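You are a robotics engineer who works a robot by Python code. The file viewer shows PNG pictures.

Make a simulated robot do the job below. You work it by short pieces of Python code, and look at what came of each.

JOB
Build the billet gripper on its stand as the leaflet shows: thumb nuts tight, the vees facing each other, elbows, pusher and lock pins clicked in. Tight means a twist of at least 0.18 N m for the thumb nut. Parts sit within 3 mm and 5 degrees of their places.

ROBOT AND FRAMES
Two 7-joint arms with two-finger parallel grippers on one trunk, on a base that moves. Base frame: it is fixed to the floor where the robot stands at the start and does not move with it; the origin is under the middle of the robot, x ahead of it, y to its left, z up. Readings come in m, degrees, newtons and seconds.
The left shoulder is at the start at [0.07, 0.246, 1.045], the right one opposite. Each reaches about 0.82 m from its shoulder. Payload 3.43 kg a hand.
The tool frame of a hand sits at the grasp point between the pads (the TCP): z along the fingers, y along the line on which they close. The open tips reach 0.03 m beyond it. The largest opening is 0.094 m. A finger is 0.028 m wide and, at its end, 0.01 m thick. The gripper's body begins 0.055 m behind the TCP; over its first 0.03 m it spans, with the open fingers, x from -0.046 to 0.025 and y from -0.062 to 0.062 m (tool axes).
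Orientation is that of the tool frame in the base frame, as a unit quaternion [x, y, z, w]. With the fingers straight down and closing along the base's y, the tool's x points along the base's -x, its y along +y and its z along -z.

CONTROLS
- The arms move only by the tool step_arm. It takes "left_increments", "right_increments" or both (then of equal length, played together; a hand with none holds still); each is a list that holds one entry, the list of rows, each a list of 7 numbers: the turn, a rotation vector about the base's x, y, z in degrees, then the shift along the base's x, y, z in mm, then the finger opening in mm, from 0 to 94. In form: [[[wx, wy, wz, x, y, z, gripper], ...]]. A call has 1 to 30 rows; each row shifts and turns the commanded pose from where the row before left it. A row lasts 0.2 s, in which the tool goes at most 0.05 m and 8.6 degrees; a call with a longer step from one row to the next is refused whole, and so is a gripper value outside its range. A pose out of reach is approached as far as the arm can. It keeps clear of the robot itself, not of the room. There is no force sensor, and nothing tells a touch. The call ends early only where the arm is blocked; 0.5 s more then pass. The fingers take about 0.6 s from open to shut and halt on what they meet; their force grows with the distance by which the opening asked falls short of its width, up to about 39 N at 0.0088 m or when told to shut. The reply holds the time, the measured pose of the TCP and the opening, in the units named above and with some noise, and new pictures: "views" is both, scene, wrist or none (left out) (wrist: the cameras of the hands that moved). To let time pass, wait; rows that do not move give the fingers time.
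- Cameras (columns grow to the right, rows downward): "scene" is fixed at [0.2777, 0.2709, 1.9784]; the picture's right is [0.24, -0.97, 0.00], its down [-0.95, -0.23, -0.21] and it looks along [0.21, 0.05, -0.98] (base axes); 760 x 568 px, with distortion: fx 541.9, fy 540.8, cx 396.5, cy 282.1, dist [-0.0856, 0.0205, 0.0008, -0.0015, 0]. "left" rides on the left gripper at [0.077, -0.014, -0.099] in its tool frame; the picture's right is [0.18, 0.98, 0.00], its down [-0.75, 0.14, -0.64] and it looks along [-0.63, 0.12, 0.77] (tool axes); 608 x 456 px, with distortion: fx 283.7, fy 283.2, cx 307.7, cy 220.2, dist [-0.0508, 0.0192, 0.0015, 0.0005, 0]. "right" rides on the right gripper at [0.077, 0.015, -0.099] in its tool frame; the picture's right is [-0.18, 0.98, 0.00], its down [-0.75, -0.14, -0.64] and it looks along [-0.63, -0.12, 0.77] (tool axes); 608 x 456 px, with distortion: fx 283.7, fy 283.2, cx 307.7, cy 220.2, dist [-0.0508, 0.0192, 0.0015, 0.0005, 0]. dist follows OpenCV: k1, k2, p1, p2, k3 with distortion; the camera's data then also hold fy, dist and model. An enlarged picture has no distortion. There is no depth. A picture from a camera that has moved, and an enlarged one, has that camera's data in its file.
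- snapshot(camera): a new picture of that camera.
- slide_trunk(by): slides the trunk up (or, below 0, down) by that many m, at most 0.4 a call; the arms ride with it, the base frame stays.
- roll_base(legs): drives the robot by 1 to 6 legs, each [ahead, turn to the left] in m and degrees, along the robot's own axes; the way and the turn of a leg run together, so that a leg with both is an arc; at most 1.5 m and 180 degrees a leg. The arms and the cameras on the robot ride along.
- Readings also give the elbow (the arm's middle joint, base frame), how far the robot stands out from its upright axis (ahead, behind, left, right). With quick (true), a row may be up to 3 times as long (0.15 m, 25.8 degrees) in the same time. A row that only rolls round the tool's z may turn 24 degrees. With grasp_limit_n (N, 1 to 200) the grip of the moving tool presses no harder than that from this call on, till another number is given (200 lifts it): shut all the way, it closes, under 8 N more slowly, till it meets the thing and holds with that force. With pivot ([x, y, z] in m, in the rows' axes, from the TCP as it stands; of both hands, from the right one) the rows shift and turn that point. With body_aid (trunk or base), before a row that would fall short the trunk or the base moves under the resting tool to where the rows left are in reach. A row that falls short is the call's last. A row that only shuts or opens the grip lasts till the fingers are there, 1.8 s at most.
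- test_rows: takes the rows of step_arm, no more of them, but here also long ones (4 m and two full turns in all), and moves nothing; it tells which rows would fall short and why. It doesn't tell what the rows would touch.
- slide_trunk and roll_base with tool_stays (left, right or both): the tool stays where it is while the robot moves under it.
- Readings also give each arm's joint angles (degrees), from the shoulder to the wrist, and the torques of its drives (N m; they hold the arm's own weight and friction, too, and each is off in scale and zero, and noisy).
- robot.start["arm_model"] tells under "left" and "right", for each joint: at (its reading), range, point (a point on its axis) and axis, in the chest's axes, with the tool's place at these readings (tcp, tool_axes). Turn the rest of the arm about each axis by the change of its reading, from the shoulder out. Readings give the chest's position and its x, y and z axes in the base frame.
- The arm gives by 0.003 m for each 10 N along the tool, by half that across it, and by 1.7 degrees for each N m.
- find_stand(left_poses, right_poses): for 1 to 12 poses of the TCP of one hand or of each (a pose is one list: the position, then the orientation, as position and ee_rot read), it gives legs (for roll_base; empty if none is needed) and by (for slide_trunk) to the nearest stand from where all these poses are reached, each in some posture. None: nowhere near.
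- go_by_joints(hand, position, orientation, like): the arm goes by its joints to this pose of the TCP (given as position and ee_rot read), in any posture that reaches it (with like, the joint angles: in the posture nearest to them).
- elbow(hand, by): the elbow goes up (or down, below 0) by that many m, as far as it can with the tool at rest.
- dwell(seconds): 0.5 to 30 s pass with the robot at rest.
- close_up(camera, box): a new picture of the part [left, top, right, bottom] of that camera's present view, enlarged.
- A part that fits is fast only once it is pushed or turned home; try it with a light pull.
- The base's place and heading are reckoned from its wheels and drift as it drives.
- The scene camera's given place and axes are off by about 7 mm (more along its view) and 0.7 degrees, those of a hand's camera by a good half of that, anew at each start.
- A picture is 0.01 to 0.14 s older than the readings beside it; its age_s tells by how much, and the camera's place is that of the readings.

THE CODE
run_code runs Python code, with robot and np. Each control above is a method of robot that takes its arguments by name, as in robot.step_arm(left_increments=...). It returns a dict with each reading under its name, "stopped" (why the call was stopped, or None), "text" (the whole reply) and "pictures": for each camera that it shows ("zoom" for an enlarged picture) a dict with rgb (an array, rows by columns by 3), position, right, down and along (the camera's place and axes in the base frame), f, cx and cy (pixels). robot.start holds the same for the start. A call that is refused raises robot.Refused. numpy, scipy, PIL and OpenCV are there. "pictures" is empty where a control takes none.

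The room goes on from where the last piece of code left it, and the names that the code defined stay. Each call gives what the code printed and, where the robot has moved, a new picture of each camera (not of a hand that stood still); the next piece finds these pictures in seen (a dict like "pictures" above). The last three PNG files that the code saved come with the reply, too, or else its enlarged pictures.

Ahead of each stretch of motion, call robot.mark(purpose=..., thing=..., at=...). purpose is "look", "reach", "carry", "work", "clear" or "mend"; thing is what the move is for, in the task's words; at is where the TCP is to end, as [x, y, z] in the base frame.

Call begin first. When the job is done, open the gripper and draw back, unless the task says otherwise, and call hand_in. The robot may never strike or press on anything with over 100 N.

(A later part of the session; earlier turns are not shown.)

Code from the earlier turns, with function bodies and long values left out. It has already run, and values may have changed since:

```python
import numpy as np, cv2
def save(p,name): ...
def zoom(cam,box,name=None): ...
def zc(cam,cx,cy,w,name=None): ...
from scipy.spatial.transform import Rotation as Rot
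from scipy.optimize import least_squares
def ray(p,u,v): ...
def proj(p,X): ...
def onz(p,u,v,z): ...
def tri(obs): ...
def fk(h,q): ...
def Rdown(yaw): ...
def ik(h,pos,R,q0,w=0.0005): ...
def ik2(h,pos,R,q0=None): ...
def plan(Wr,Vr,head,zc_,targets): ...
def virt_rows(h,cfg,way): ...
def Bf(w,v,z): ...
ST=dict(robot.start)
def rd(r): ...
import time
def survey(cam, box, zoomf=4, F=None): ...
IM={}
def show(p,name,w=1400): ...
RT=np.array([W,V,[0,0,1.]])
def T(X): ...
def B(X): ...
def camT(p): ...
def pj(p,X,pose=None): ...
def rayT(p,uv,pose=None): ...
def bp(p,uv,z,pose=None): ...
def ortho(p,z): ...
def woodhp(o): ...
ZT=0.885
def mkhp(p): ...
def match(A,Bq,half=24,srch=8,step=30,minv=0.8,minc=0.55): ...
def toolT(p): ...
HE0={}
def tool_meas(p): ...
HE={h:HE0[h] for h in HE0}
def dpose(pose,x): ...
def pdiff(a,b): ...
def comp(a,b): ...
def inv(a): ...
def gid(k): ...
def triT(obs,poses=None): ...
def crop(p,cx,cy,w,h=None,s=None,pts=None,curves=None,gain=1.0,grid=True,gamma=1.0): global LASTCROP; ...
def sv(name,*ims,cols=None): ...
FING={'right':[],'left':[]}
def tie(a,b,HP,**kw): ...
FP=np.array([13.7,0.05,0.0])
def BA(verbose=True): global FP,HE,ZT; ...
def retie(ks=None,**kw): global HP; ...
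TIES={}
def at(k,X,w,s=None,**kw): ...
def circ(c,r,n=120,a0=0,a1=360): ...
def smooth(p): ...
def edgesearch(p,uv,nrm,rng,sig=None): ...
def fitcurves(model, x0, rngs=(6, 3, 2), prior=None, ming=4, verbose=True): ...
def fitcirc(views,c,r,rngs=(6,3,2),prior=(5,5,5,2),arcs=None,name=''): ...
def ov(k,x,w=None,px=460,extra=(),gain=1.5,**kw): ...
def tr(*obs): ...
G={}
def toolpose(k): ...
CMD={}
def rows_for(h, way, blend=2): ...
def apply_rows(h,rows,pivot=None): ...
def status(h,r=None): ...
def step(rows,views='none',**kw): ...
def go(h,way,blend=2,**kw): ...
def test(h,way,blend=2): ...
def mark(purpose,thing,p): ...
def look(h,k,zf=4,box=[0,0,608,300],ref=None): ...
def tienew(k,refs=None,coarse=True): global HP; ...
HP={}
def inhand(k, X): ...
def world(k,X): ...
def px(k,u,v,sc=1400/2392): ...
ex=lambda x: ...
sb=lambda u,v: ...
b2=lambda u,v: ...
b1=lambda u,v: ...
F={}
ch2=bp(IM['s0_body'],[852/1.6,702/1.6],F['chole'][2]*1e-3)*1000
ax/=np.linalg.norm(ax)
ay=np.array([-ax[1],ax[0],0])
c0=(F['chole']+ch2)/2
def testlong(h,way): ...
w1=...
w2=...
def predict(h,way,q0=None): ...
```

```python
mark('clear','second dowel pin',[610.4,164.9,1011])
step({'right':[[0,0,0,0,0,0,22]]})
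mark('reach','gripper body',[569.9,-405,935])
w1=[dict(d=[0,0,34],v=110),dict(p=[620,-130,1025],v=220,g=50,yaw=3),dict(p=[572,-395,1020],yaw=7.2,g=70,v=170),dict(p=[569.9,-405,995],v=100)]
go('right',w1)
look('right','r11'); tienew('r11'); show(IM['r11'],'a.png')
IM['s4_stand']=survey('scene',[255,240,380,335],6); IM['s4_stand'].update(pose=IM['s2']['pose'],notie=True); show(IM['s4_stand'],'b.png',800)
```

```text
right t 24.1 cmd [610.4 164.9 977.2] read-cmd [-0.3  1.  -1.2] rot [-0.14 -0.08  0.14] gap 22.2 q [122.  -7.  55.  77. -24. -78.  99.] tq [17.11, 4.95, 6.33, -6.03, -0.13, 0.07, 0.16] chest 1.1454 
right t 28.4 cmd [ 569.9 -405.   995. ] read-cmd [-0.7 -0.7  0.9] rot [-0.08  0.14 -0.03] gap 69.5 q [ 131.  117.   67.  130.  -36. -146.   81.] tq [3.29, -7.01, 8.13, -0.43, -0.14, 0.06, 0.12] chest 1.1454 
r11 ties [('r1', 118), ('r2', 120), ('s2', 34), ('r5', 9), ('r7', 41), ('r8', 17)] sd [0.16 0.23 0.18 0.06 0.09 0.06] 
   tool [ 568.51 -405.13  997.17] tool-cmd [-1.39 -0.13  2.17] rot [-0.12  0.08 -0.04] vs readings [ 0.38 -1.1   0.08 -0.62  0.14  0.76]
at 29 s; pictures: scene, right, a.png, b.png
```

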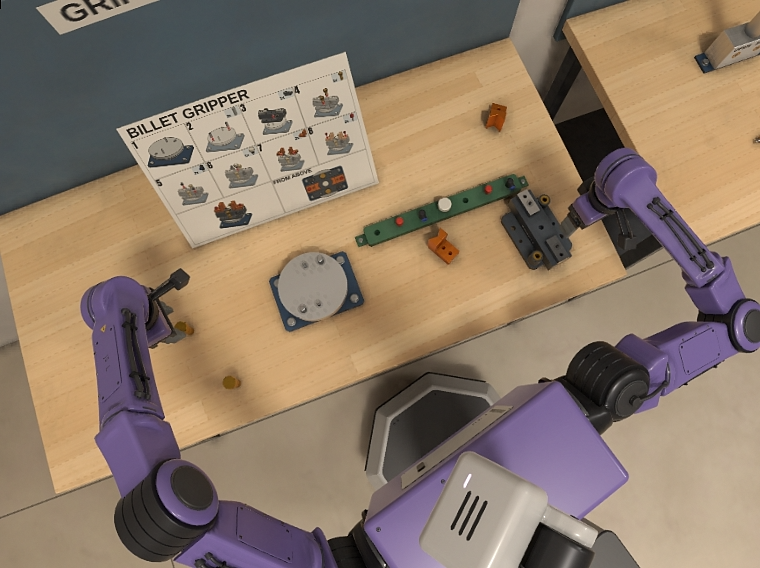

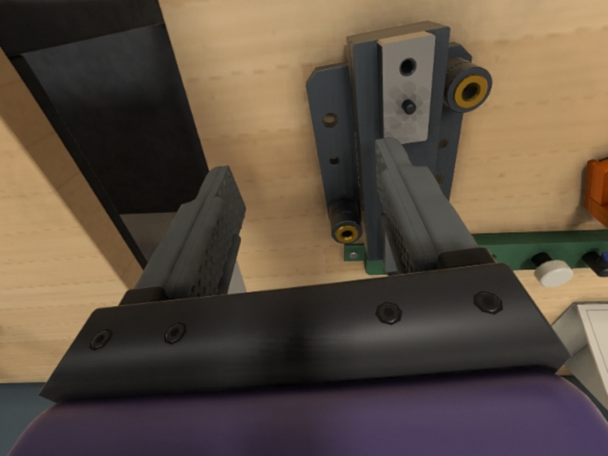

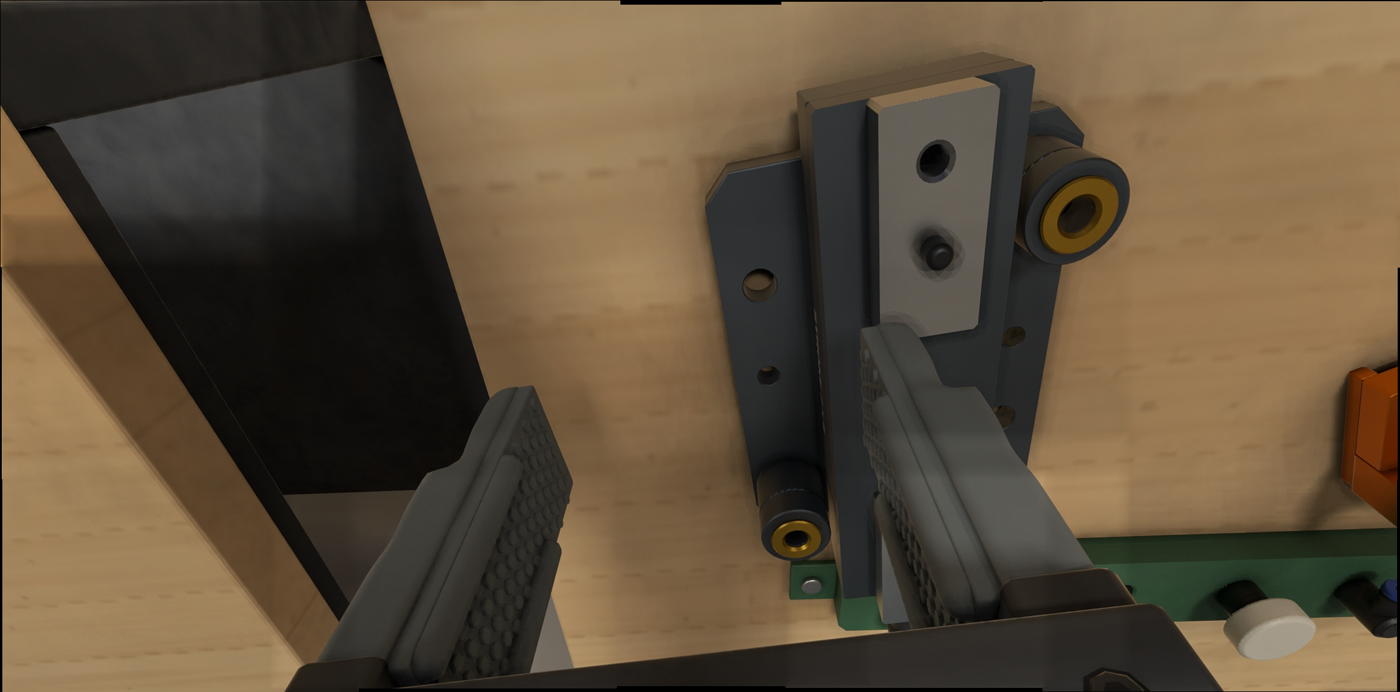

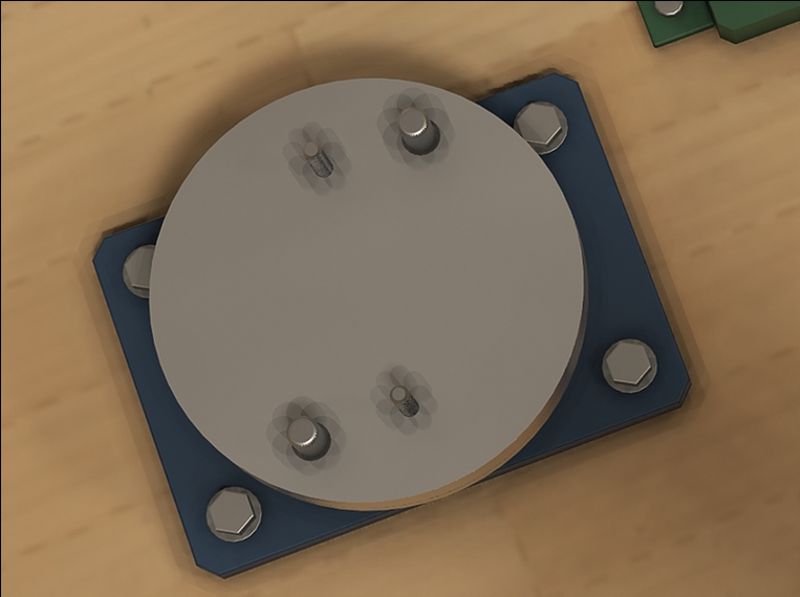

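```python
def ssurvey(k,box,zf=6):
    IM[k]=survey('scene',box,zf); IM[k].update(pose=IM['s2']['pose'],notie=True); return IM[k]
ssurvey('s4_body',[475,175,600,280])
c11=lambda u,v:bp(IM['r11'],[u*2392/1400,v*2392/1400],0.9402)*1000
h1=c11(936,160); pA=bp(IM['r11'],[1079*2392/1400,214*2392/1400],0.9255)*1000; pB=bp(IM['r11'],[796*2392/1400,539*2392/1400],0.9255)*1000
print(h1,pA,pB,(pA+pB)/2,np.degrees(np.arctan2(*(pB-pA)[[1,0]]))+39.8)
BS=dict(fl=12.,dha=32.,dhb=40.,dhr=5.2,shb=41.,shr=3.4,top=45.,ctr=4.9,pa=48.,pb=40.,ph=45.5,pr=8.,car=59.6,cha=70.,chr=4.0,cw=11.5,c0=30.,c1=82.,bw=23.,bl=82.,fw=56.)
def line(a,b,n=24): return np.linspace(np.array(a,float),np.array(b,float),n)
def bodyfeat(S):
    f={}
    for s,nm in[(1,'+'),(-1,'-')]:
        f['dh'+nm]=circ([s*S['dha'],s*S['dhb'],S['fl']],S['dhr'],40); f['sh'+nm]=circ([0,s*S['shb'],S['fl']],S['shr'],30)
        f['port'+nm]=circ([s*S['pa'],-s*S['pb'],S['ph']],S['pr'],50); f['ch'+nm]=circ([s*S['cha'],0,S['car']],S['chr'],40)
        f['cl'+nm]=line([s*(S['c0']+3),S['cw'],S['car']],[s*(S['c1']-3),S['cw'],S['car']]); f['cr'+nm]=line([s*(S['c0']+3),-S['cw'],S['car']],[s*(S['c1']-3),-S['cw'],S['car']])
        f['ci'+nm]=line([s*S['c0'],-9,S['car']],[s*S['c0'],9,S['car']],14); f['co'+nm]=line([s*S['c1'],-9,S['car']],[s*S['c1'],9,S['car']],14)
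        f['fl'+nm]=line([-25*s,s*S['fw'],S['fl']],[52*s,s*S['fw'],S['fl']],30); f['bar'+nm]=line([-25*s,s*S['bw'],S['top']],[78*s,s*S['bw'],S['top']],30)
    f['ctr']=circ([0,0,S['top']],S['ctr'],40)
    return f
def place(X,x):  # x: W,V,z,yaw(deg)[,rx,ry]
    R=Rot.from_rotvec([0,0,np.radians(x[3])]).as_matrix()
    if len(x)>4: R=Rot.from_rotvec(np.radians([x[4],x[5],0])).as_matrix()@R
    return np.asarray(X)@R.T+np.asarray(x[:3])
def drawm(k,feats,x,w=None,px=700,c=None,**kw):
    p=IM[k]; cs=[pj(p,place(X,x)*1e-3) for X in feats.values()]; al=np.vstack(cs)
    lo=np.maximum(al.min(0),0); hi=np.minimum(al.max(0),p['rgb'].shape[1::-1]); cc=(lo+hi)/2 if c is None else c; w=w or (hi-lo).max()*1.15
    kw.setdefault('gain',1.7); kw.setdefault('gamma',0.85)
    return crop(p,cc[0],cc[1],w,s=px/w,curves=cs,**kw)
xA=np.array([569.85,-404.7,ZT*1000,7.23]); xB=np.array([*((pA+pB)/2)[:2],ZT*1000,np.degrees(np.arctan2(*(pB-pA)[[1,0]]))+39.8])
sv('a.png',drawm('r11',bodyfeat(BS),xB,px=900),drawm('s4_body',bodyfeat(BS),xB,px=600))
```

```text
[ 525.5877 -353.0249  940.2   ] [ 542.7306 -311.6869  925.5   ] [ 647.1865 -378.1651  925.5   ] [ 594.9586 -344.926   925.5   ] 7.326358669493871
at 29 s; pictures: a.png
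```

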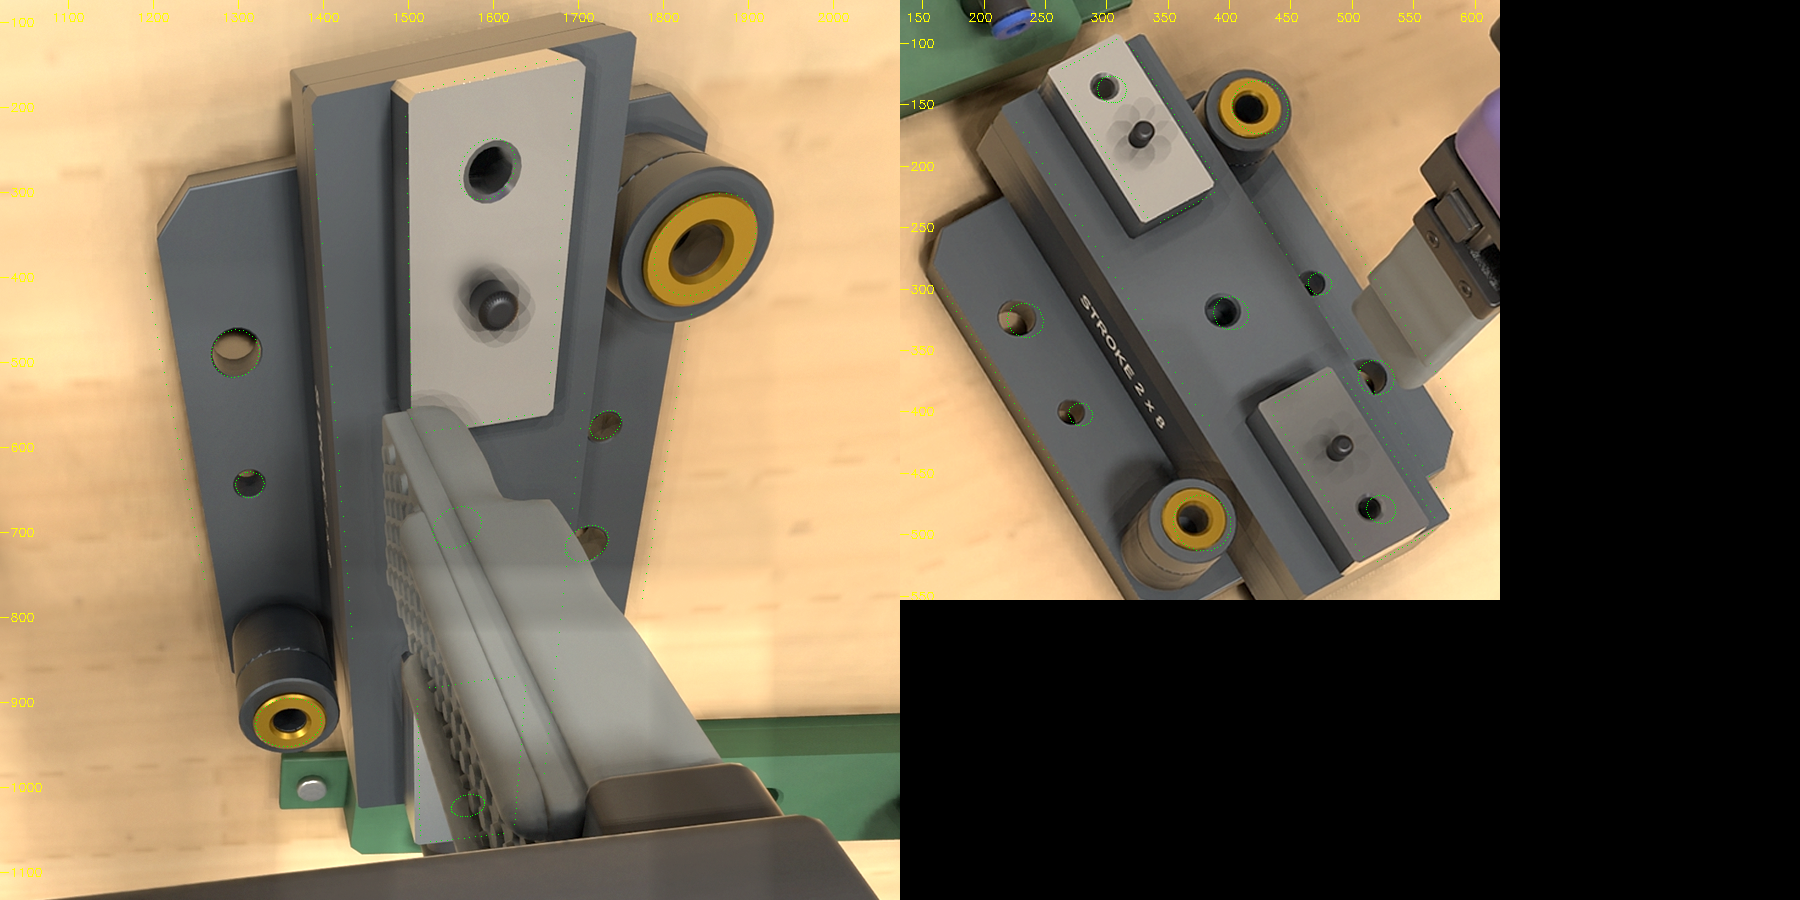

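```python
for a in ['s2','r2','r1']:
    if a not in HP: HP[a]=mkhp(IM[a])
for k in ['s4_body','s3_body','s4_stand','s0_body','r11']:
    h=mkhp(IM[k])
    for a in ['s2','r2']:
        m=match(HP[a],h,half=20,srch=8,step=16,minv=0.7)
        if len(m): print(k,a,len(m),np.median((m[:,2:4]-m[:,:2])*1000,0).round(2))
print([ (k,IM[k]['position'],IM[k]['along']) for k in ['s2','s4_body']])
```

```text
s4_body s2 36 [-0.06  0.13]
s4_body r2 155 [-0.09 -0.03]
s3_body s2 50 [-0.09 -0.03]
s3_body r2 75 [-0.17  0.01]
s4_stand s2 241 [-0.14  0.07]
s4_stand r2 119 [-0.15  0.03]
s0_body s2 75 [-0.01 -0.17]
s0_body r2 53 [-0.17 -0.43]
r11 s2 118 [-0.01  0.04]
r11 r2 337 [ 0.   -0.02]
[('s2', array([0.2777, 0.2708, 1.9784]), array([ 0.2077,  0.0503, -0.9769])), ('s4_body', array([0.2777, 0.2708, 1.9784]), array([ 0.2077,  0.0503, -0.9769]))]
at 29 s; pictures: none, as the robot has not moved
```

```python
look('right','r12'); tienew('r12'); ssurvey('s5_body',[475,175,600,280])
sv('a.png',drawm('r12',bodyfeat(BS),xB,px=900),drawm('s5_body',bodyfeat(BS),xB,px=600))
```

```text
r12 ties [('r1', 114), ('r2', 115), ('s2', 33), ('r5', 9), ('r7', 41), ('r8', 18), ('r11', 198)] sd [0.11 0.15 0.12 0.04 0.05 0.04] 
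   tool [ 568.51 -405.13  997.16] tool-cmd [-1.39 -0.13  2.16] rot [-0.12  0.08 -0.04] vs readings [ 0.39 -1.14  0.1  -0.62  0.14  0.75]
at 29 s; pictures: a.png
```

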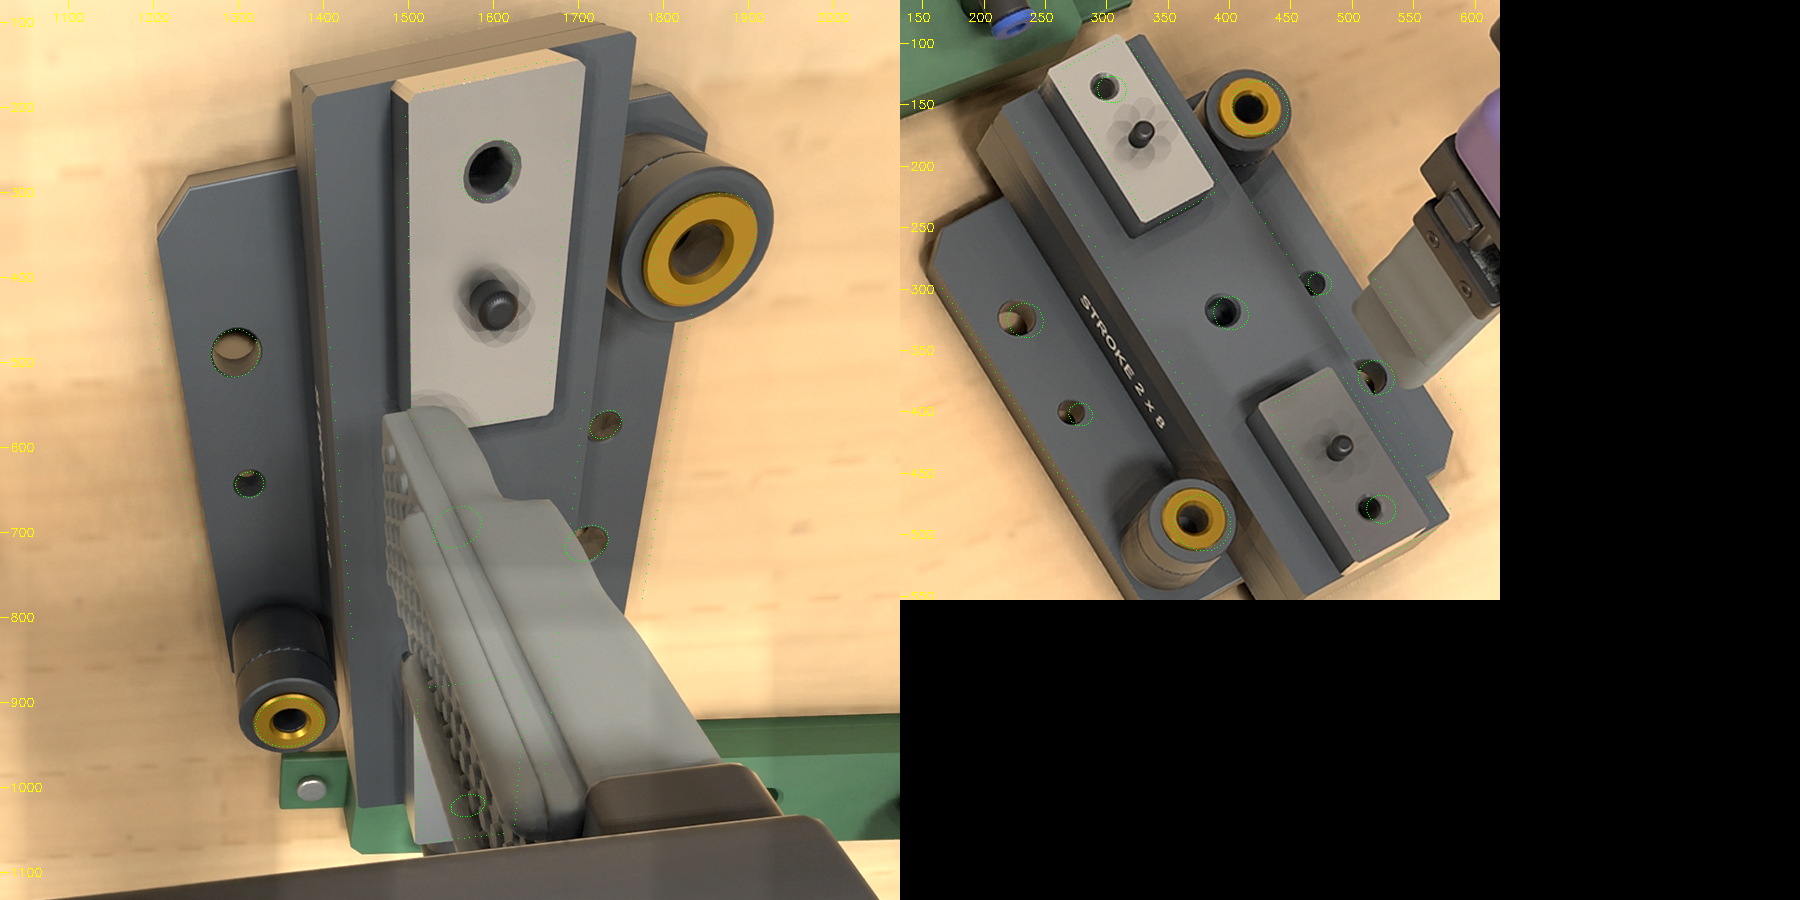

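```python
keys=list(BS)
BS.update(fl=10.2,top=43.5,ph=44,car=58,fw=54,bw=22.5)
xB=np.array([595.5,-344.2,ZT*1000,7.3])
scall=['dh+','sh+','port+','port-','ch+','ch-','cl+','cr+','cl-','cr-','ci+','ci-','co+','fl+','bar-','bar+','ctr']
vis=[('r12','B',['dh-','sh-','sh+','port+','port-','ch-','cl-','cr-','co-','fl-','bar-']),('s5_body','B',scall+['sh-']),
     ('s3_body','A',scall),('r2','A',['dh+','sh+','port+','ch+','cl+','cr+','ci+','co+','ci-','fl+','bar+','ctr']),('r1','A',['dh+','sh+','ch+','cl+','co+','fl+'])]
def model(x):
    S=dict(zip(keys,x[6:])); f=bodyfeat(S); P={'A':[x[0],x[1],ZT*1000,x[2]],'B':[x[3],x[4],ZT*1000,x[5]]}
    return [(IM[k],None,place(f[n],P[w])*1e-3) for k,w,ns in vis for n in ns]
x=np.r_[xA[[0,1,3]],xB[[0,1,3]],[BS[k] for k in keys]]
x=fitcurves(model,x,rngs=(7,5,3,2),prior=[5,5,2,5,5,2]+[2]*len(keys),ming=3)
BS=dict(zip(keys,x[6:])); print({k:round(v,2) for k,v in BS.items()})
xA=np.array([x[0],x[1],ZT*1000,x[2]]); xB=np.array([x[3],x[4],ZT*1000,x[5]])
sv('a.png',drawm('r12',bodyfeat(BS),xB,px=900),drawm('s5_body',bodyfeat(BS),xB,px=700)); sv('b.png',drawm('r2',bodyfeat(BS),xA,px=700),drawm('s3_body',bodyfeat(BS),xA,px=700))
```

```text
fit [ 570.12 -405.52    7.19  596.53 -343.81    6.94   10.87   31.83   40.71    5.3    41.76    3.62   43.42    4.1    48.09   39.37   43.44    8.74   57.51
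   70.31    3.96   12.08   30.07   82.74   24.06   82.     53.73] n 1838 med 0.39 inl 0.64
{'fl': np.float64(10.87), 'dha': np.float64(31.83), 'dhb': np.float64(40.71), 'dhr': np.float64(5.3), 'shb': np.float64(41.76), 'shr': np.float64(3.62), 'top': np.float64(43.42), 'ctr': np.float64(4.1), 'pa': np.float64(48.09), 'pb': np.float64(39.37), 'ph': np.float64(43.44), 'pr': np.float64(8.74), 'car': np.float64(57.51), 'cha': np.float64(70.31), 'chr': np.float64(3.96), 'cw': np.float64(12.08), 'c0': np.float64(30.07), 'c1': np.float64(82.74), 'bw': np.float64(24.06), 'bl': np.float64(82.0), 'fw': np.float64(53.73)}
at 29 s; pictures: a.png, b.png
```

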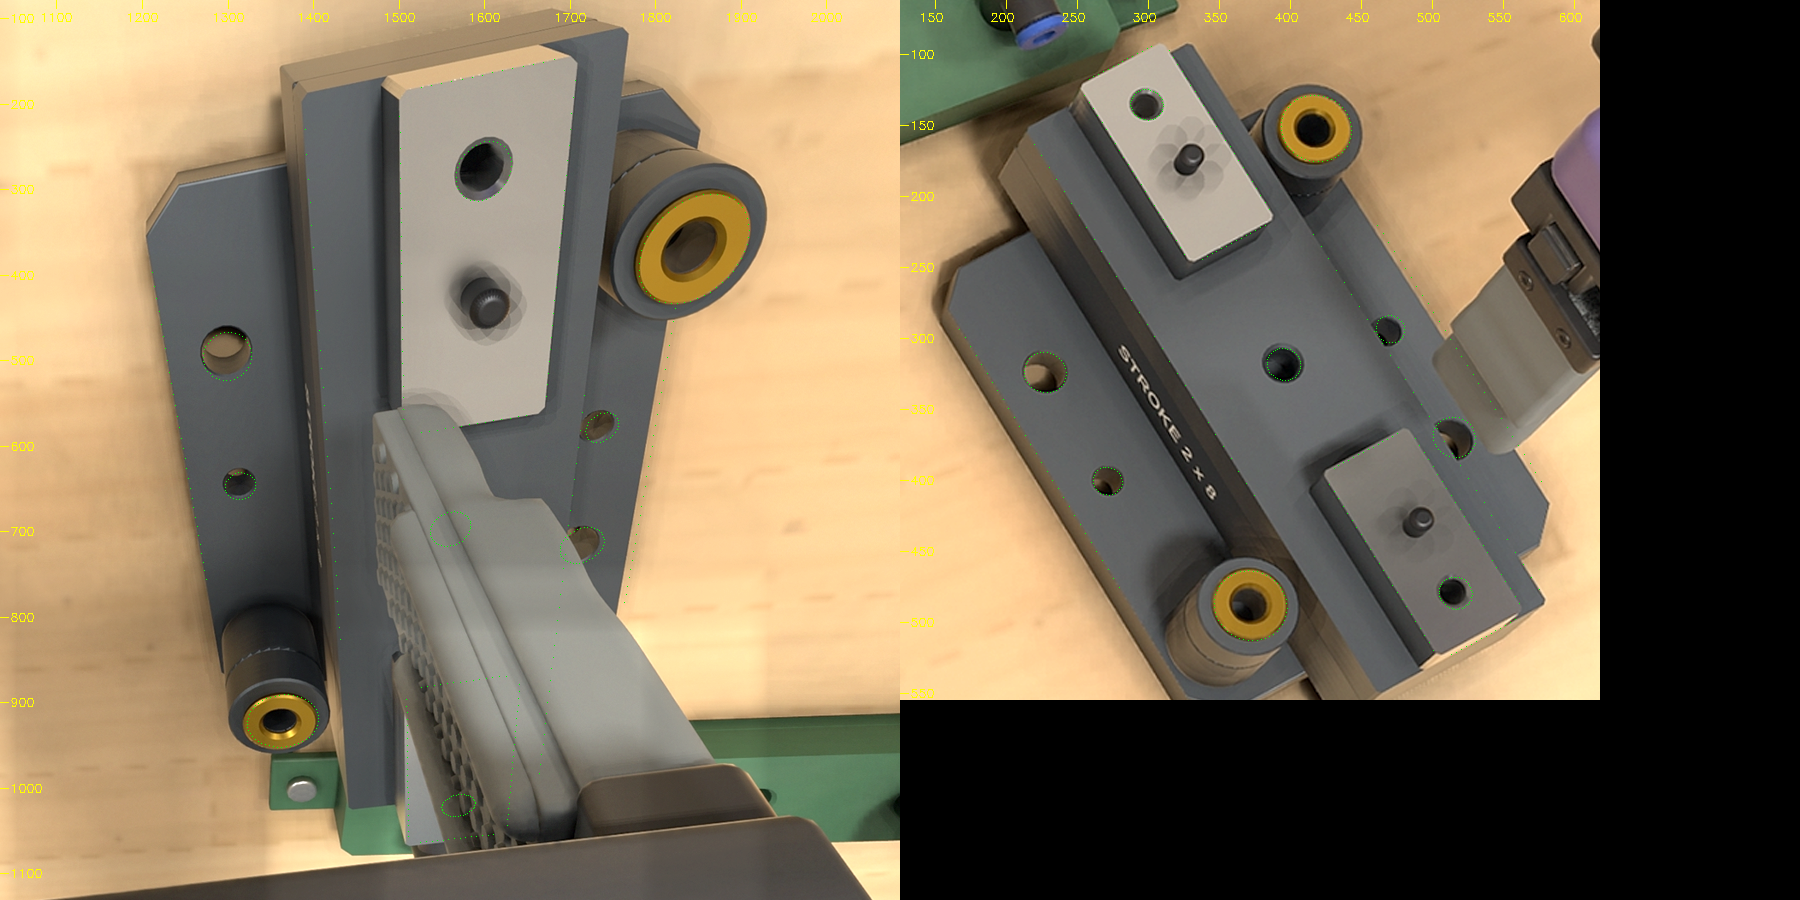

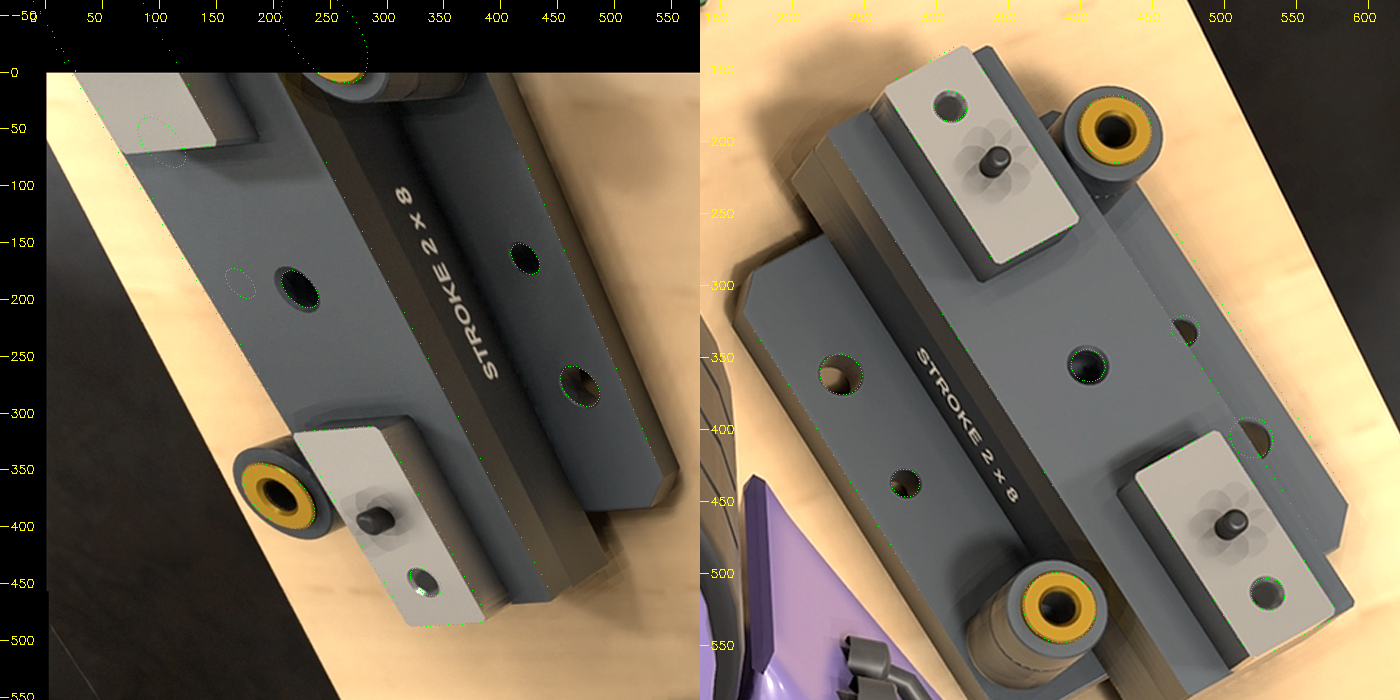

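```python
for k in ['r11']:
    for ab in [ab for ab in TIES if k in ab]: TIES.pop(ab)
    IM[k]['notie']=True
for k in ['s4_body','s4_stand','s3_rack']: IM[k]['notie']=False; HP[k]=mkhp(IM[k])
for a in ['s4_body','s3_rack']:
    for b in ['r12','r7','r1','r2']: tie(a,b,HP,half=20,srch=4,step=22,minv=0.75)
t0=time.time(); BA(); print(time.time()-t0); HP={}
for k in IM:
    if IM[k].get('cam')=='scene': IM[k]['pose']=IM['s2']['pose']
x=fitcurves(model,x,rngs=(5,3,3,2,2),prior=[5,5,2,5,5,2]+[2]*len(keys),ming=3)
BS=dict(zip(keys,x[6:])); print({k:round(float(v),2) for k,v in BS.items()})
xA=np.array([x[0],x[1],ZT*1000,x[2]]); xB=np.array([x[3],x[4],ZT*1000,x[5]])
f=bodyfeat(BS)
def dets(k,f,x,names,w=140,px=340): return [drawm(k,{n:f[n]},x,w=w,px=px) for n in names]
sv('a.png',*dets('r12',f,xB,['dh-','sh-','sh+','ch-','port-','port+'],150,300),*dets('s5_body',f,xB,['dh+','sh+','ch+','ch-','port-','ctr'],70,300),cols=6)
```

```text
it 3 cost 3909.8 ZT 0.88255 +- 0.56 FP [13.87  1.03 -1.56]
HE right [ 4.2   1.13  1.25 -3.52  1.26  3.53] [0.31 0.32 0.67 0.26 0.11 0.52]
HE left [ 6.06  1.94 -7.87  1.57  0.77 -0.19] [0.58 0.58 0.8  0.26 0.14 0.5 ]
scene [ -2.1   0.4 -17.2   3.7  -4.7   0.3]
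  r1 [ 1.13  0.04 -1.    0.83  0.11  0.27]
  l1 [-0.07 -0.36  0.75  0.88  0.51  0.13]
  r2 [ 0.95  0.76 -0.95  1.94  0.52  0.05]
  l2 [-0.86  1.1  -0.91 -0.09  0.22 -0.01]
  r3 [-2.03  0.41  1.37  0.94 -0.05  0.62]
  r4 [-0.66  1.51  0.03  0.31 -0.86  0.51]
  r5 [-0.86  1.09  0.91 -0.18 -0.07  0.21]
  r6 [ 1.36  0.42 -1.16  0.07  0.02 -0.3 ]
  r7 [ 0.76 -1.05 -0.68  0.59  0.11  0.84]
  r8 [ 1.16 -0.5  -0.73  0.57  0.1   0.8 ]
  r9 [-1.18 -1.02  0.36  0.88  0.15  0.78]
  l3 [ 0.73  0.9   0.31 -0.46  0.21  0.59]
  r10 [-0.59 -1.19  0.46  0.33  0.82 -0.08]
  r12 [ 0.39 -0.61  0.3   0.11  0.41  0.8 ]
0.940934419631958
   fit [ 570.52 -405.13    7.18  596.92 -343.47    6.92   11.05   31.79   40.85    5.29   41.9     3.62   43.34    4.1    48.06   39.36   43.39    8.75   57.37
   70.57    4.18   12.08   30.07   82.7    24.05   82.     53.81] n 1788 med 0.33 inl 0.67
{'fl': 11.05, 'dha': 31.79, 'dhb': 40.85, 'dhr': 5.29, 'shb': 41.9, 'shr': 3.62, 'top': 43.34, 'ctr': 4.1, 'pa': 48.06, 'pb': 39.36, 'ph': 43.39, 'pr': 8.75, 'car': 57.37, 'cha': 70.57, 'chr': 4.18, 'cw': 12.08, 'c0': 30.07, 'c1': 82.7, 'bw': 24.05, 'bl': 82.0, 'fw': 53.81}
at 29 s; pictures: a.png
```

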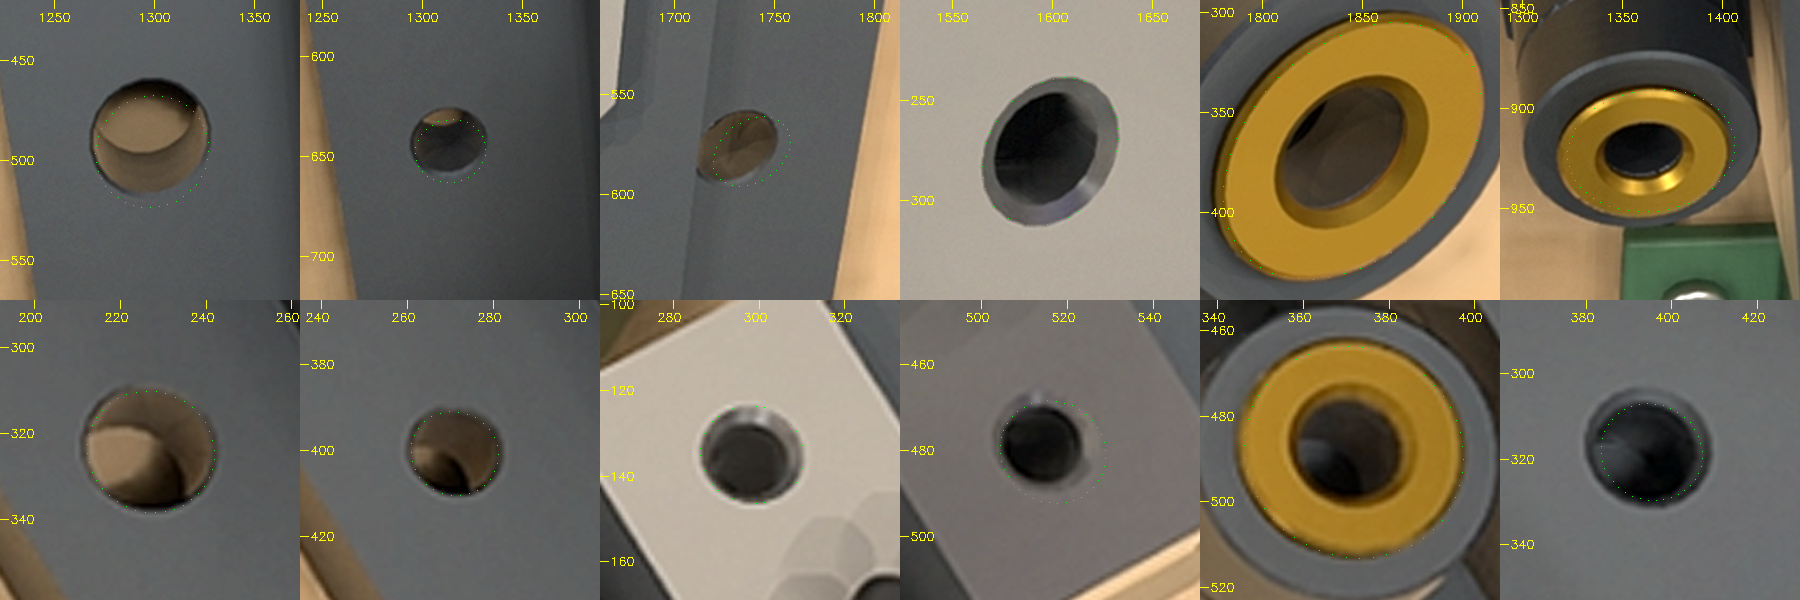

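```python
def BA(verbose=True):
    global ZT,HE,FP,HP
    Gk={}
    for k in IM:
        if any(k in ab for ab in TIES): Gk.setdefault(gid(k),k)
    gs=list(Gk); P0={g:IM[Gk[g]]['pose'] for g in gs}
    TM={g:tool_meas(IM[Gk[g]]) for g in gs if g!='scene' and not IM[Gk[g]].get('free')}
    sc0=camT(IM['s2']); HEc=dict(HE); z0=ZT; FP0=FP.copy(); n=6*len(gs)
    def unp(x): return ({g:dpose(P0[g],x[6*i:6*i+6]) for i,g in enumerate(gs)},{'right':dpose(HEc['right'],x[n:n+6]),'left':dpose(HEc['left'],x[n+6:n+12])},z0+x[n+12]*1e-3,FP0+x[n+13:n+16])
    gi={g:list(range(6*i,6*i+6)) for i,g in enumerate(gs)}; hi={'right':list(range(n,n+6)),'left':list(range(n+6,n+12))}
    rob=lambda e: np.sign(e)*np.sqrt(2*np.log1p(e*e/2)); blocks=[]
    for (a,b),(ua,ub,Wt) in TIES.items():
        if gid(a)==gid(b): continue
        blocks.append((gi[gid(a)]+gi[gid(b)]+[n+12],lambda S,a=a,b=b,ua=ua,ub=ub,Wt=Wt: rob(np.einsum('nij,nj->ni',Wt,pj(IM[b],bp(IM[a],ua,S[2],S[0][gid(a)]),S[0][gid(b)])-ub).ravel())))
    for g in TM:
        h=IM[Gk[g]]['cam']; blocks.append((gi[g]+hi[h],lambda S,g=g,h=h: pdiff(comp(S[0][g],inv(S[1][h])),TM[g])/np.array([1.1,1.1,1.1,0.5,0.5,0.5])))
    for h in hi:
        blocks.append((hi[h],lambda S,h=h: pdiff(S[1][h],HE0[h])/np.array([5,5,5,3,3,4])))
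        blocks.append((hi[h]+[n+13,n+14,n+15],lambda S,h=h: np.ravel([pj(IM[k],[sx*S[3][0]*1e-3,sy*(IM[k]['gap']/2+S[3][1]*1e-3),.03+S[3][2]*1e-3],S[1][h])-[u,v] for k,sy,sx,u,v in FING[h]])/1.5))
    blocks.append(([n+13,n+14,n+15],lambda S:(S[3]-[14,0,0])/[1,0.7,0.2]))
    blocks.append((gi['scene'],lambda S:pdiff(S[0]['scene'],sc0)/np.array([12,12,25,12,12,12])))
    N=n+16; x=np.zeros(N); E=np.eye(N)*1e-3
    for it in range(12):
        S=unp(x); Sp=[unp(x+E[j]) for j in range(N)]; Sm=[unp(x-E[j]) for j in range(N)]
        H=np.zeros((N,N)); g_=np.zeros(N); cost=0
        for idx,fn in blocks:
            r=fn(S); J=np.stack([(fn(Sp[j])-fn(Sm[j]))/2e-3 for j in idx],1); H[np.ix_(idx,idx)]+=J.T@J; g_[idx]+=J.T@r; cost+=r@r
        dx=-np.linalg.solve(H+1e-6*np.eye(N),g_); x=x+dx*(0.8 if it else 1)
        if np.abs(dx).max()<0.005: break
    P,HE,ZT,FP=unp(x); HP={}
    for k in IM:
        if gid(k) in P: IM[k]['pose']=P[gid(k)]
    if verbose:
        sd=np.sqrt(np.diag(np.linalg.inv(H)))
        print('it',it,'cost',round(cost,1),'ZT',round(ZT,5),'+-',sd[n+12].round(2),'FP',FP.round(2))
        for h in hi: print('HE',h,pdiff(HE[h],HE0[h]).round(2),sd[hi[h]].round(2))
        print('scene',pdiff(P['scene'],sc0).round(1))
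        for g in TM: print(' ',g,pdiff(comp(P[g],inv(HE[IM[Gk[g]]['cam']])),TM[g]).round(2))
BA()
a=tr(('r12',1298,487.5),('s5_body',512,365)); b=tr(('r12',1313,641),('s5_body',469,295)); c=tr(('r12',1731,576.5),('s5_body',271,401))
d=tr(('r12',1599.5,275.5),('s5_body',515.5,478.5)); e=tr(('r12',1361,921),('s5_body',415.5,152)); 
print('heights',[round(v[2]-ZT*1000,2) for v in (a,b,c,d,e)], np.linalg.norm(b-c))
xB[2]=ZT*1000
sv('a.png',*dets('s5_body',f,xB,['dh-','sh-','sh+','ch-','port+'],70,300),cols=6)
```

```text
it 4 cost 3848.5 ZT 0.87948 +- 0.5 FP [13.81  0.76 -0.02]
HE right [ 4.23  0.87  1.15 -3.93  1.14  6.1 ] [0.33 0.35 0.65 0.25 0.11 0.46]
HE left [ 6.1   1.68 -8.03  1.17  0.85  2.22] [0.63 0.64 0.81 0.25 0.15 0.44]
scene [ -2.1  -0.3 -17.1   2.7  -4.9  -2.1]
  r1 [ 1.06  0.06 -1.04  0.23 -0.16 -0.02]
  l1 [ 0.01 -0.37  0.76  0.33  0.33 -0.3 ]
  r2 [ 0.88  0.71 -0.98  1.29  0.25 -0.17]
  l2 [-0.77  1.02 -0.91 -0.69  0.02 -0.36]
  r3 [-2.01  0.4   1.36  0.5  -0.14  0.24]
  r4 [-0.64  1.55  0.01 -0.13 -0.94  0.1 ]
  r5 [-0.82  1.15  0.92 -0.68 -0.05 -0.15]
  r6 [ 1.37  0.47 -1.18 -0.42  0.04 -0.67]
  r7 [ 0.76 -1.07 -0.71  0.15 -0.14  0.42]
  r8 [ 1.15 -0.52 -0.79  0.13 -0.15  0.38]
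  r9 [-1.13 -0.91  0.39  0.31  0.2   0.41]
  l3 [ 0.45  0.69  0.33 -0.34 -0.13  0.11]
  r10 [-0.53 -1.07  0.49 -0.24  0.88 -0.45]
  r12 [ 0.28 -0.47  0.16 -0.46 -0.01  0.46]
tri [ 571.04 -388.52  886.07] [0.76 1.27]
tri [ 601.97 -385.64  887.82] [0.08 0.13]
tri [ 592.2  -302.96  888.57] [0.03 0.05]
tri [ 526.91 -352.34  936.7 ] [0.21 0.34]
tri [ 650.63 -377.59  921.09] [0.18 0.3 ]
heights [np.float64(6.59), np.float64(8.34), np.float64(9.09), np.float64(57.23), np.float64(41.62)] 83.25624966226755
at 29 s; pictures: a.png
```

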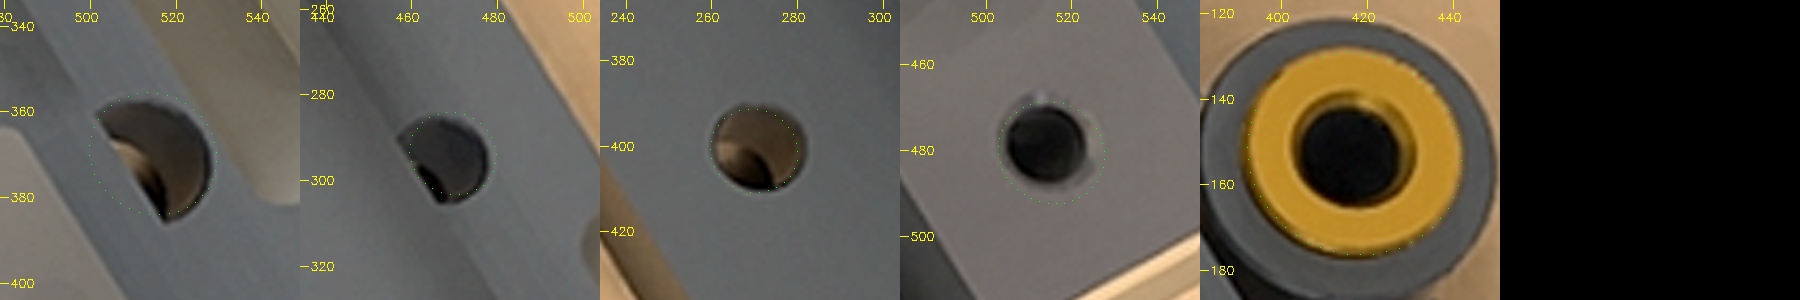

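```python
BS.update(fl=8.5,dha=32,dhb=40.3,shb=41.6,top=42.5,ph=42.2,car=57,ctr=5,pa=48,pb=40,fw=54)
x=np.r_[569.5,-405.4,7.2,597.0,-344.2,6.9,[BS[k] for k in keys]]
x=fitcurves(model,x,rngs=(6,4,3,2,2),prior=[5,5,2,5,5,2]+[2]*len(keys),ming=3)
BS=dict(zip(keys,x[6:])); print({k:round(float(v),2) for k,v in BS.items()})
xA=np.array([x[0],x[1],ZT*1000,x[2]]); xB=np.array([x[3],x[4],ZT*1000,x[5]])
f=bodyfeat(BS)
sv('a.png',*dets('r12',f,xB,['dh-','sh-','sh+','ch-','port-','port+'],150,300),*dets('s5_body',f,xB,['dh+','sh+','ch+','ch-','port-','ctr'],70,300),*dets('r2',f,xA,['dh+','sh+','ch+','port+','ctr'],120,300),cols=6)
G['plate']=fitcirc(['r1','r2','l1','l2','s2','r3','r5','r9'],G['plate'][:3]+[-0.6,0,-1],68,rngs=(8,4,2),name='plate')
dz=G['plate'][:3]-[650,132.17,940.33]
G['hNo']=fitcirc(['r1','r2','s2'],[610.36,164.64,940.45]+dz,6.1,rngs=(1.5,1),name='hNo'); G['hFo']=fitcirc(['l1','l2','s2','r3'],[689.61,99.67,940.55]+dz,6.1,rngs=(1.5,1),name='hFo')
```

```text
fit [ 570.47 -405.62    7.17  596.88 -343.93    6.91   11.08   31.82   40.89    5.29   41.93    3.62   43.37    4.11   48.09   39.39   43.42    8.74   57.4
   70.62    4.18   12.09   30.09   82.76   24.07   82.     53.86] n 1786 med 0.33 inl 0.67
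{'fl': 11.08, 'dha': 31.82, 'dhb': 40.89, 'dhr': 5.29, 'shb': 41.93, 'shr': 3.62, 'top': 43.37, 'ctr': 4.11, 'pa': 48.09, 'pb': 39.39, 'ph': 43.42, 'pr': 8.74, 'car': 57.4, 'cha': 70.62, 'chr': 4.18, 'cw': 12.09, 'c0': 30.09, 'c1': 82.76, 'bw': 24.07, 'bl': 82.0, 'fw': 53.86}
plate   fit [650.4  132.19 939.38  67.94] n 308 med 0.12 inl 0.97
hNo   fit [610.83 164.7  939.47   6.09] n 171 med 0.14 inl 0.94
hFo   fit [690.14  99.7  939.5    6.06] n 211 med 0.16 inl 0.94
at 29 s; pictures: a.png
```

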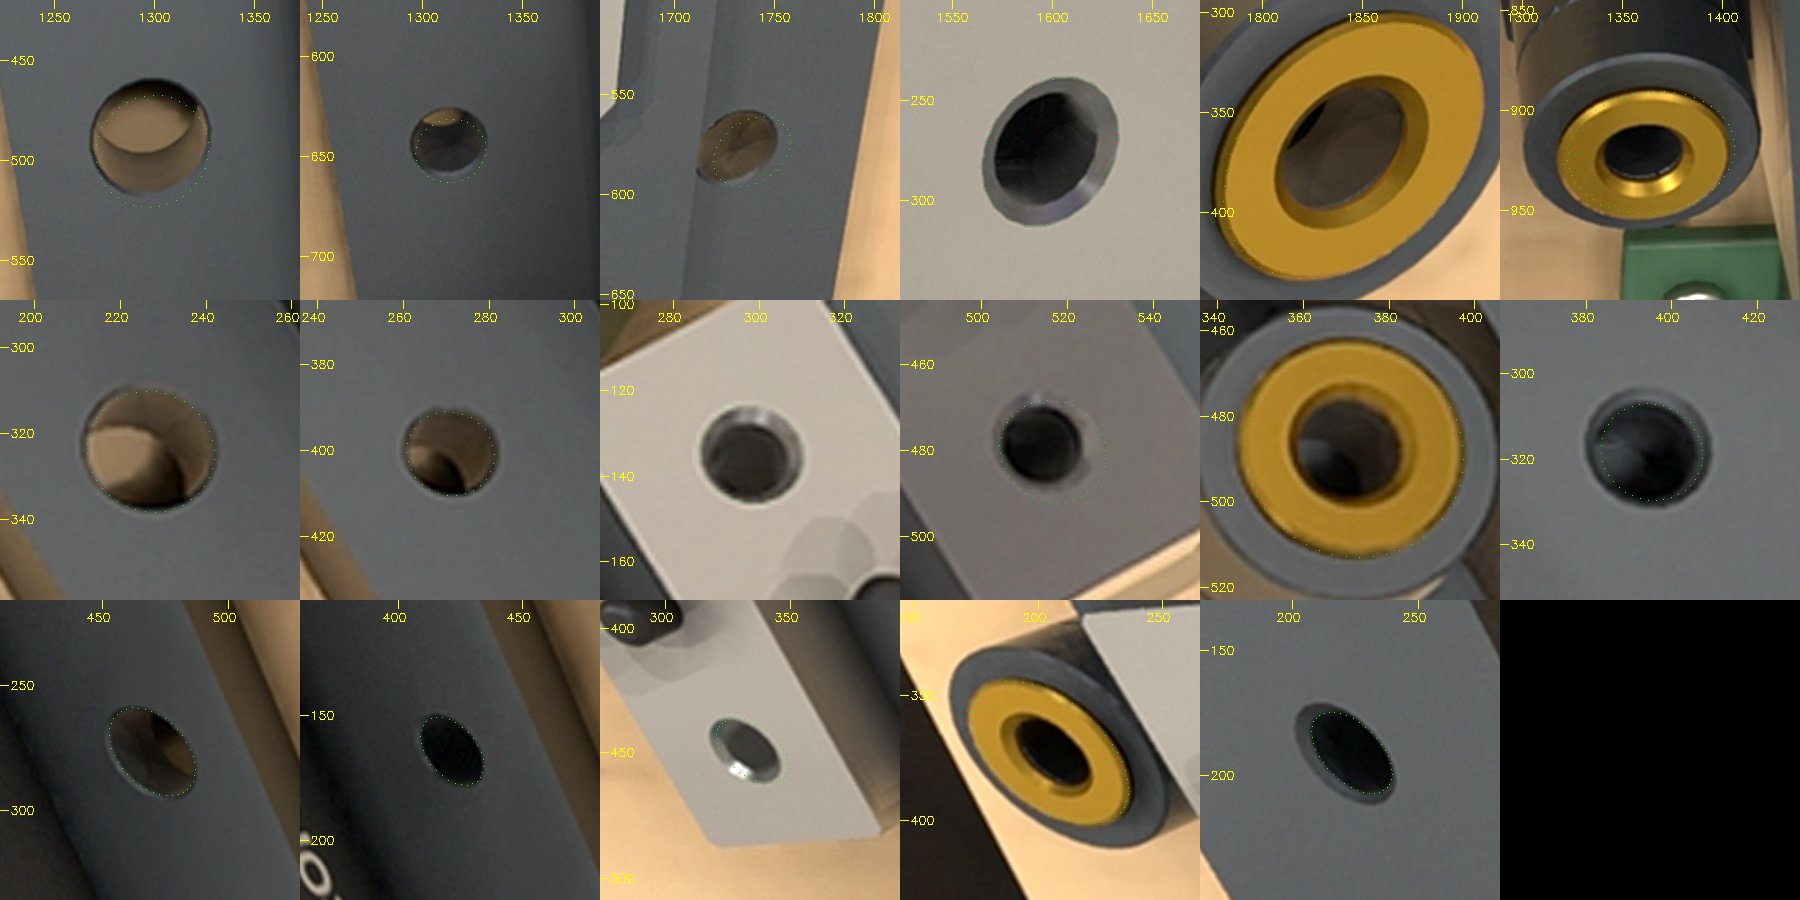

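```python
def ell(k,X,rngs=(9,5,3,2)):   # image shift + scale of a projected curve
    p=IM[k]; uv0=pj(p,X); c0=uv0.mean(0); x=np.array([0,0,1.])
    for rng in rngs:
        uv=c0+x[:2]+(uv0-c0)*x[2]; tn=np.gradient(uv,axis=0); tn/=np.linalg.norm(tn,axis=1)[:,None]; nrm=np.stack([tn[:,1],-tn[:,0]],1)
        off,g=edgesearch(p,uv,nrm,rng); e=uv+off[:,None]*nrm; w=(g>2)*1.
        x=least_squares(lambda x:((c0+x[:2]+(uv0-c0)*x[2]-e)*nrm).sum(1)*w,x,loss='cauchy',f_scale=max(.4,rng/5)).x
    return x
for (a,b),(ua,ub,Wt) in TIES.items():
    if b=='r12' or a=='r12':
        Xa=bp(IM[a],ua,ZT); Xb=bp(IM[b],ub,ZT); d=(Xa-Xb)[:,:2]*1000
        print(a,b,len(d),np.median(np.abs(d),0).round(2),np.percentile(np.abs(d),90,axis=0).round(2),Xa.min(0)[:2].round(3),Xa.max(0)[:2].round(3))
p=IM['r12']; us=np.vstack([t[1] for (a,b),t in TIES.items() if b=='r12'])
im=crop(p,1196,592,2392,1184,s=0.58,pts=us,grid=False); sv('a.png',im)
# single close-up against the stitched picture
z=zc('right',335,140,100); z['pose']=p['pose']; IM['tmp']=z; z['notie']=True; z['cam']='right'
sv('b.png',drawm('tmp',f,xB,px=700,w=608,c=(304,228)))
```

```text
r1 r12 114 [0.05 0.07] [0.14 0.25] [ 0.532 -0.472] [ 0.806 -0.056]
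r2 r12 115 [0.04 0.1 ] [0.17 0.38] [ 0.532 -0.472] [ 0.806 -0.056]
s2 r12 33 [0.05 0.08] [0.15 0.36] [ 0.519 -0.472] [ 0.806 -0.056]
r5 r12 9 [0.02 0.17] [0.12 0.45] [ 0.793 -0.121] [ 0.806 -0.056]
r7 r12 41 [0.07 0.07] [0.17 0.51] [ 0.649 -0.459] [ 0.806 -0.056]
r8 r12 18 [0.06 0.09] [0.16 0.37] [ 0.649 -0.42 ] [ 0.727 -0.173]
s4_body r12 101 [0.05 0.17] [0.15 0.57] [ 0.515 -0.459] [ 0.703 -0.206]
s3_rack r12 8 [0.08 0.09] [0.16 0.48] [ 0.714 -0.404] [ 0.747 -0.371]
at 29 s; pictures: a.png, b.png
```

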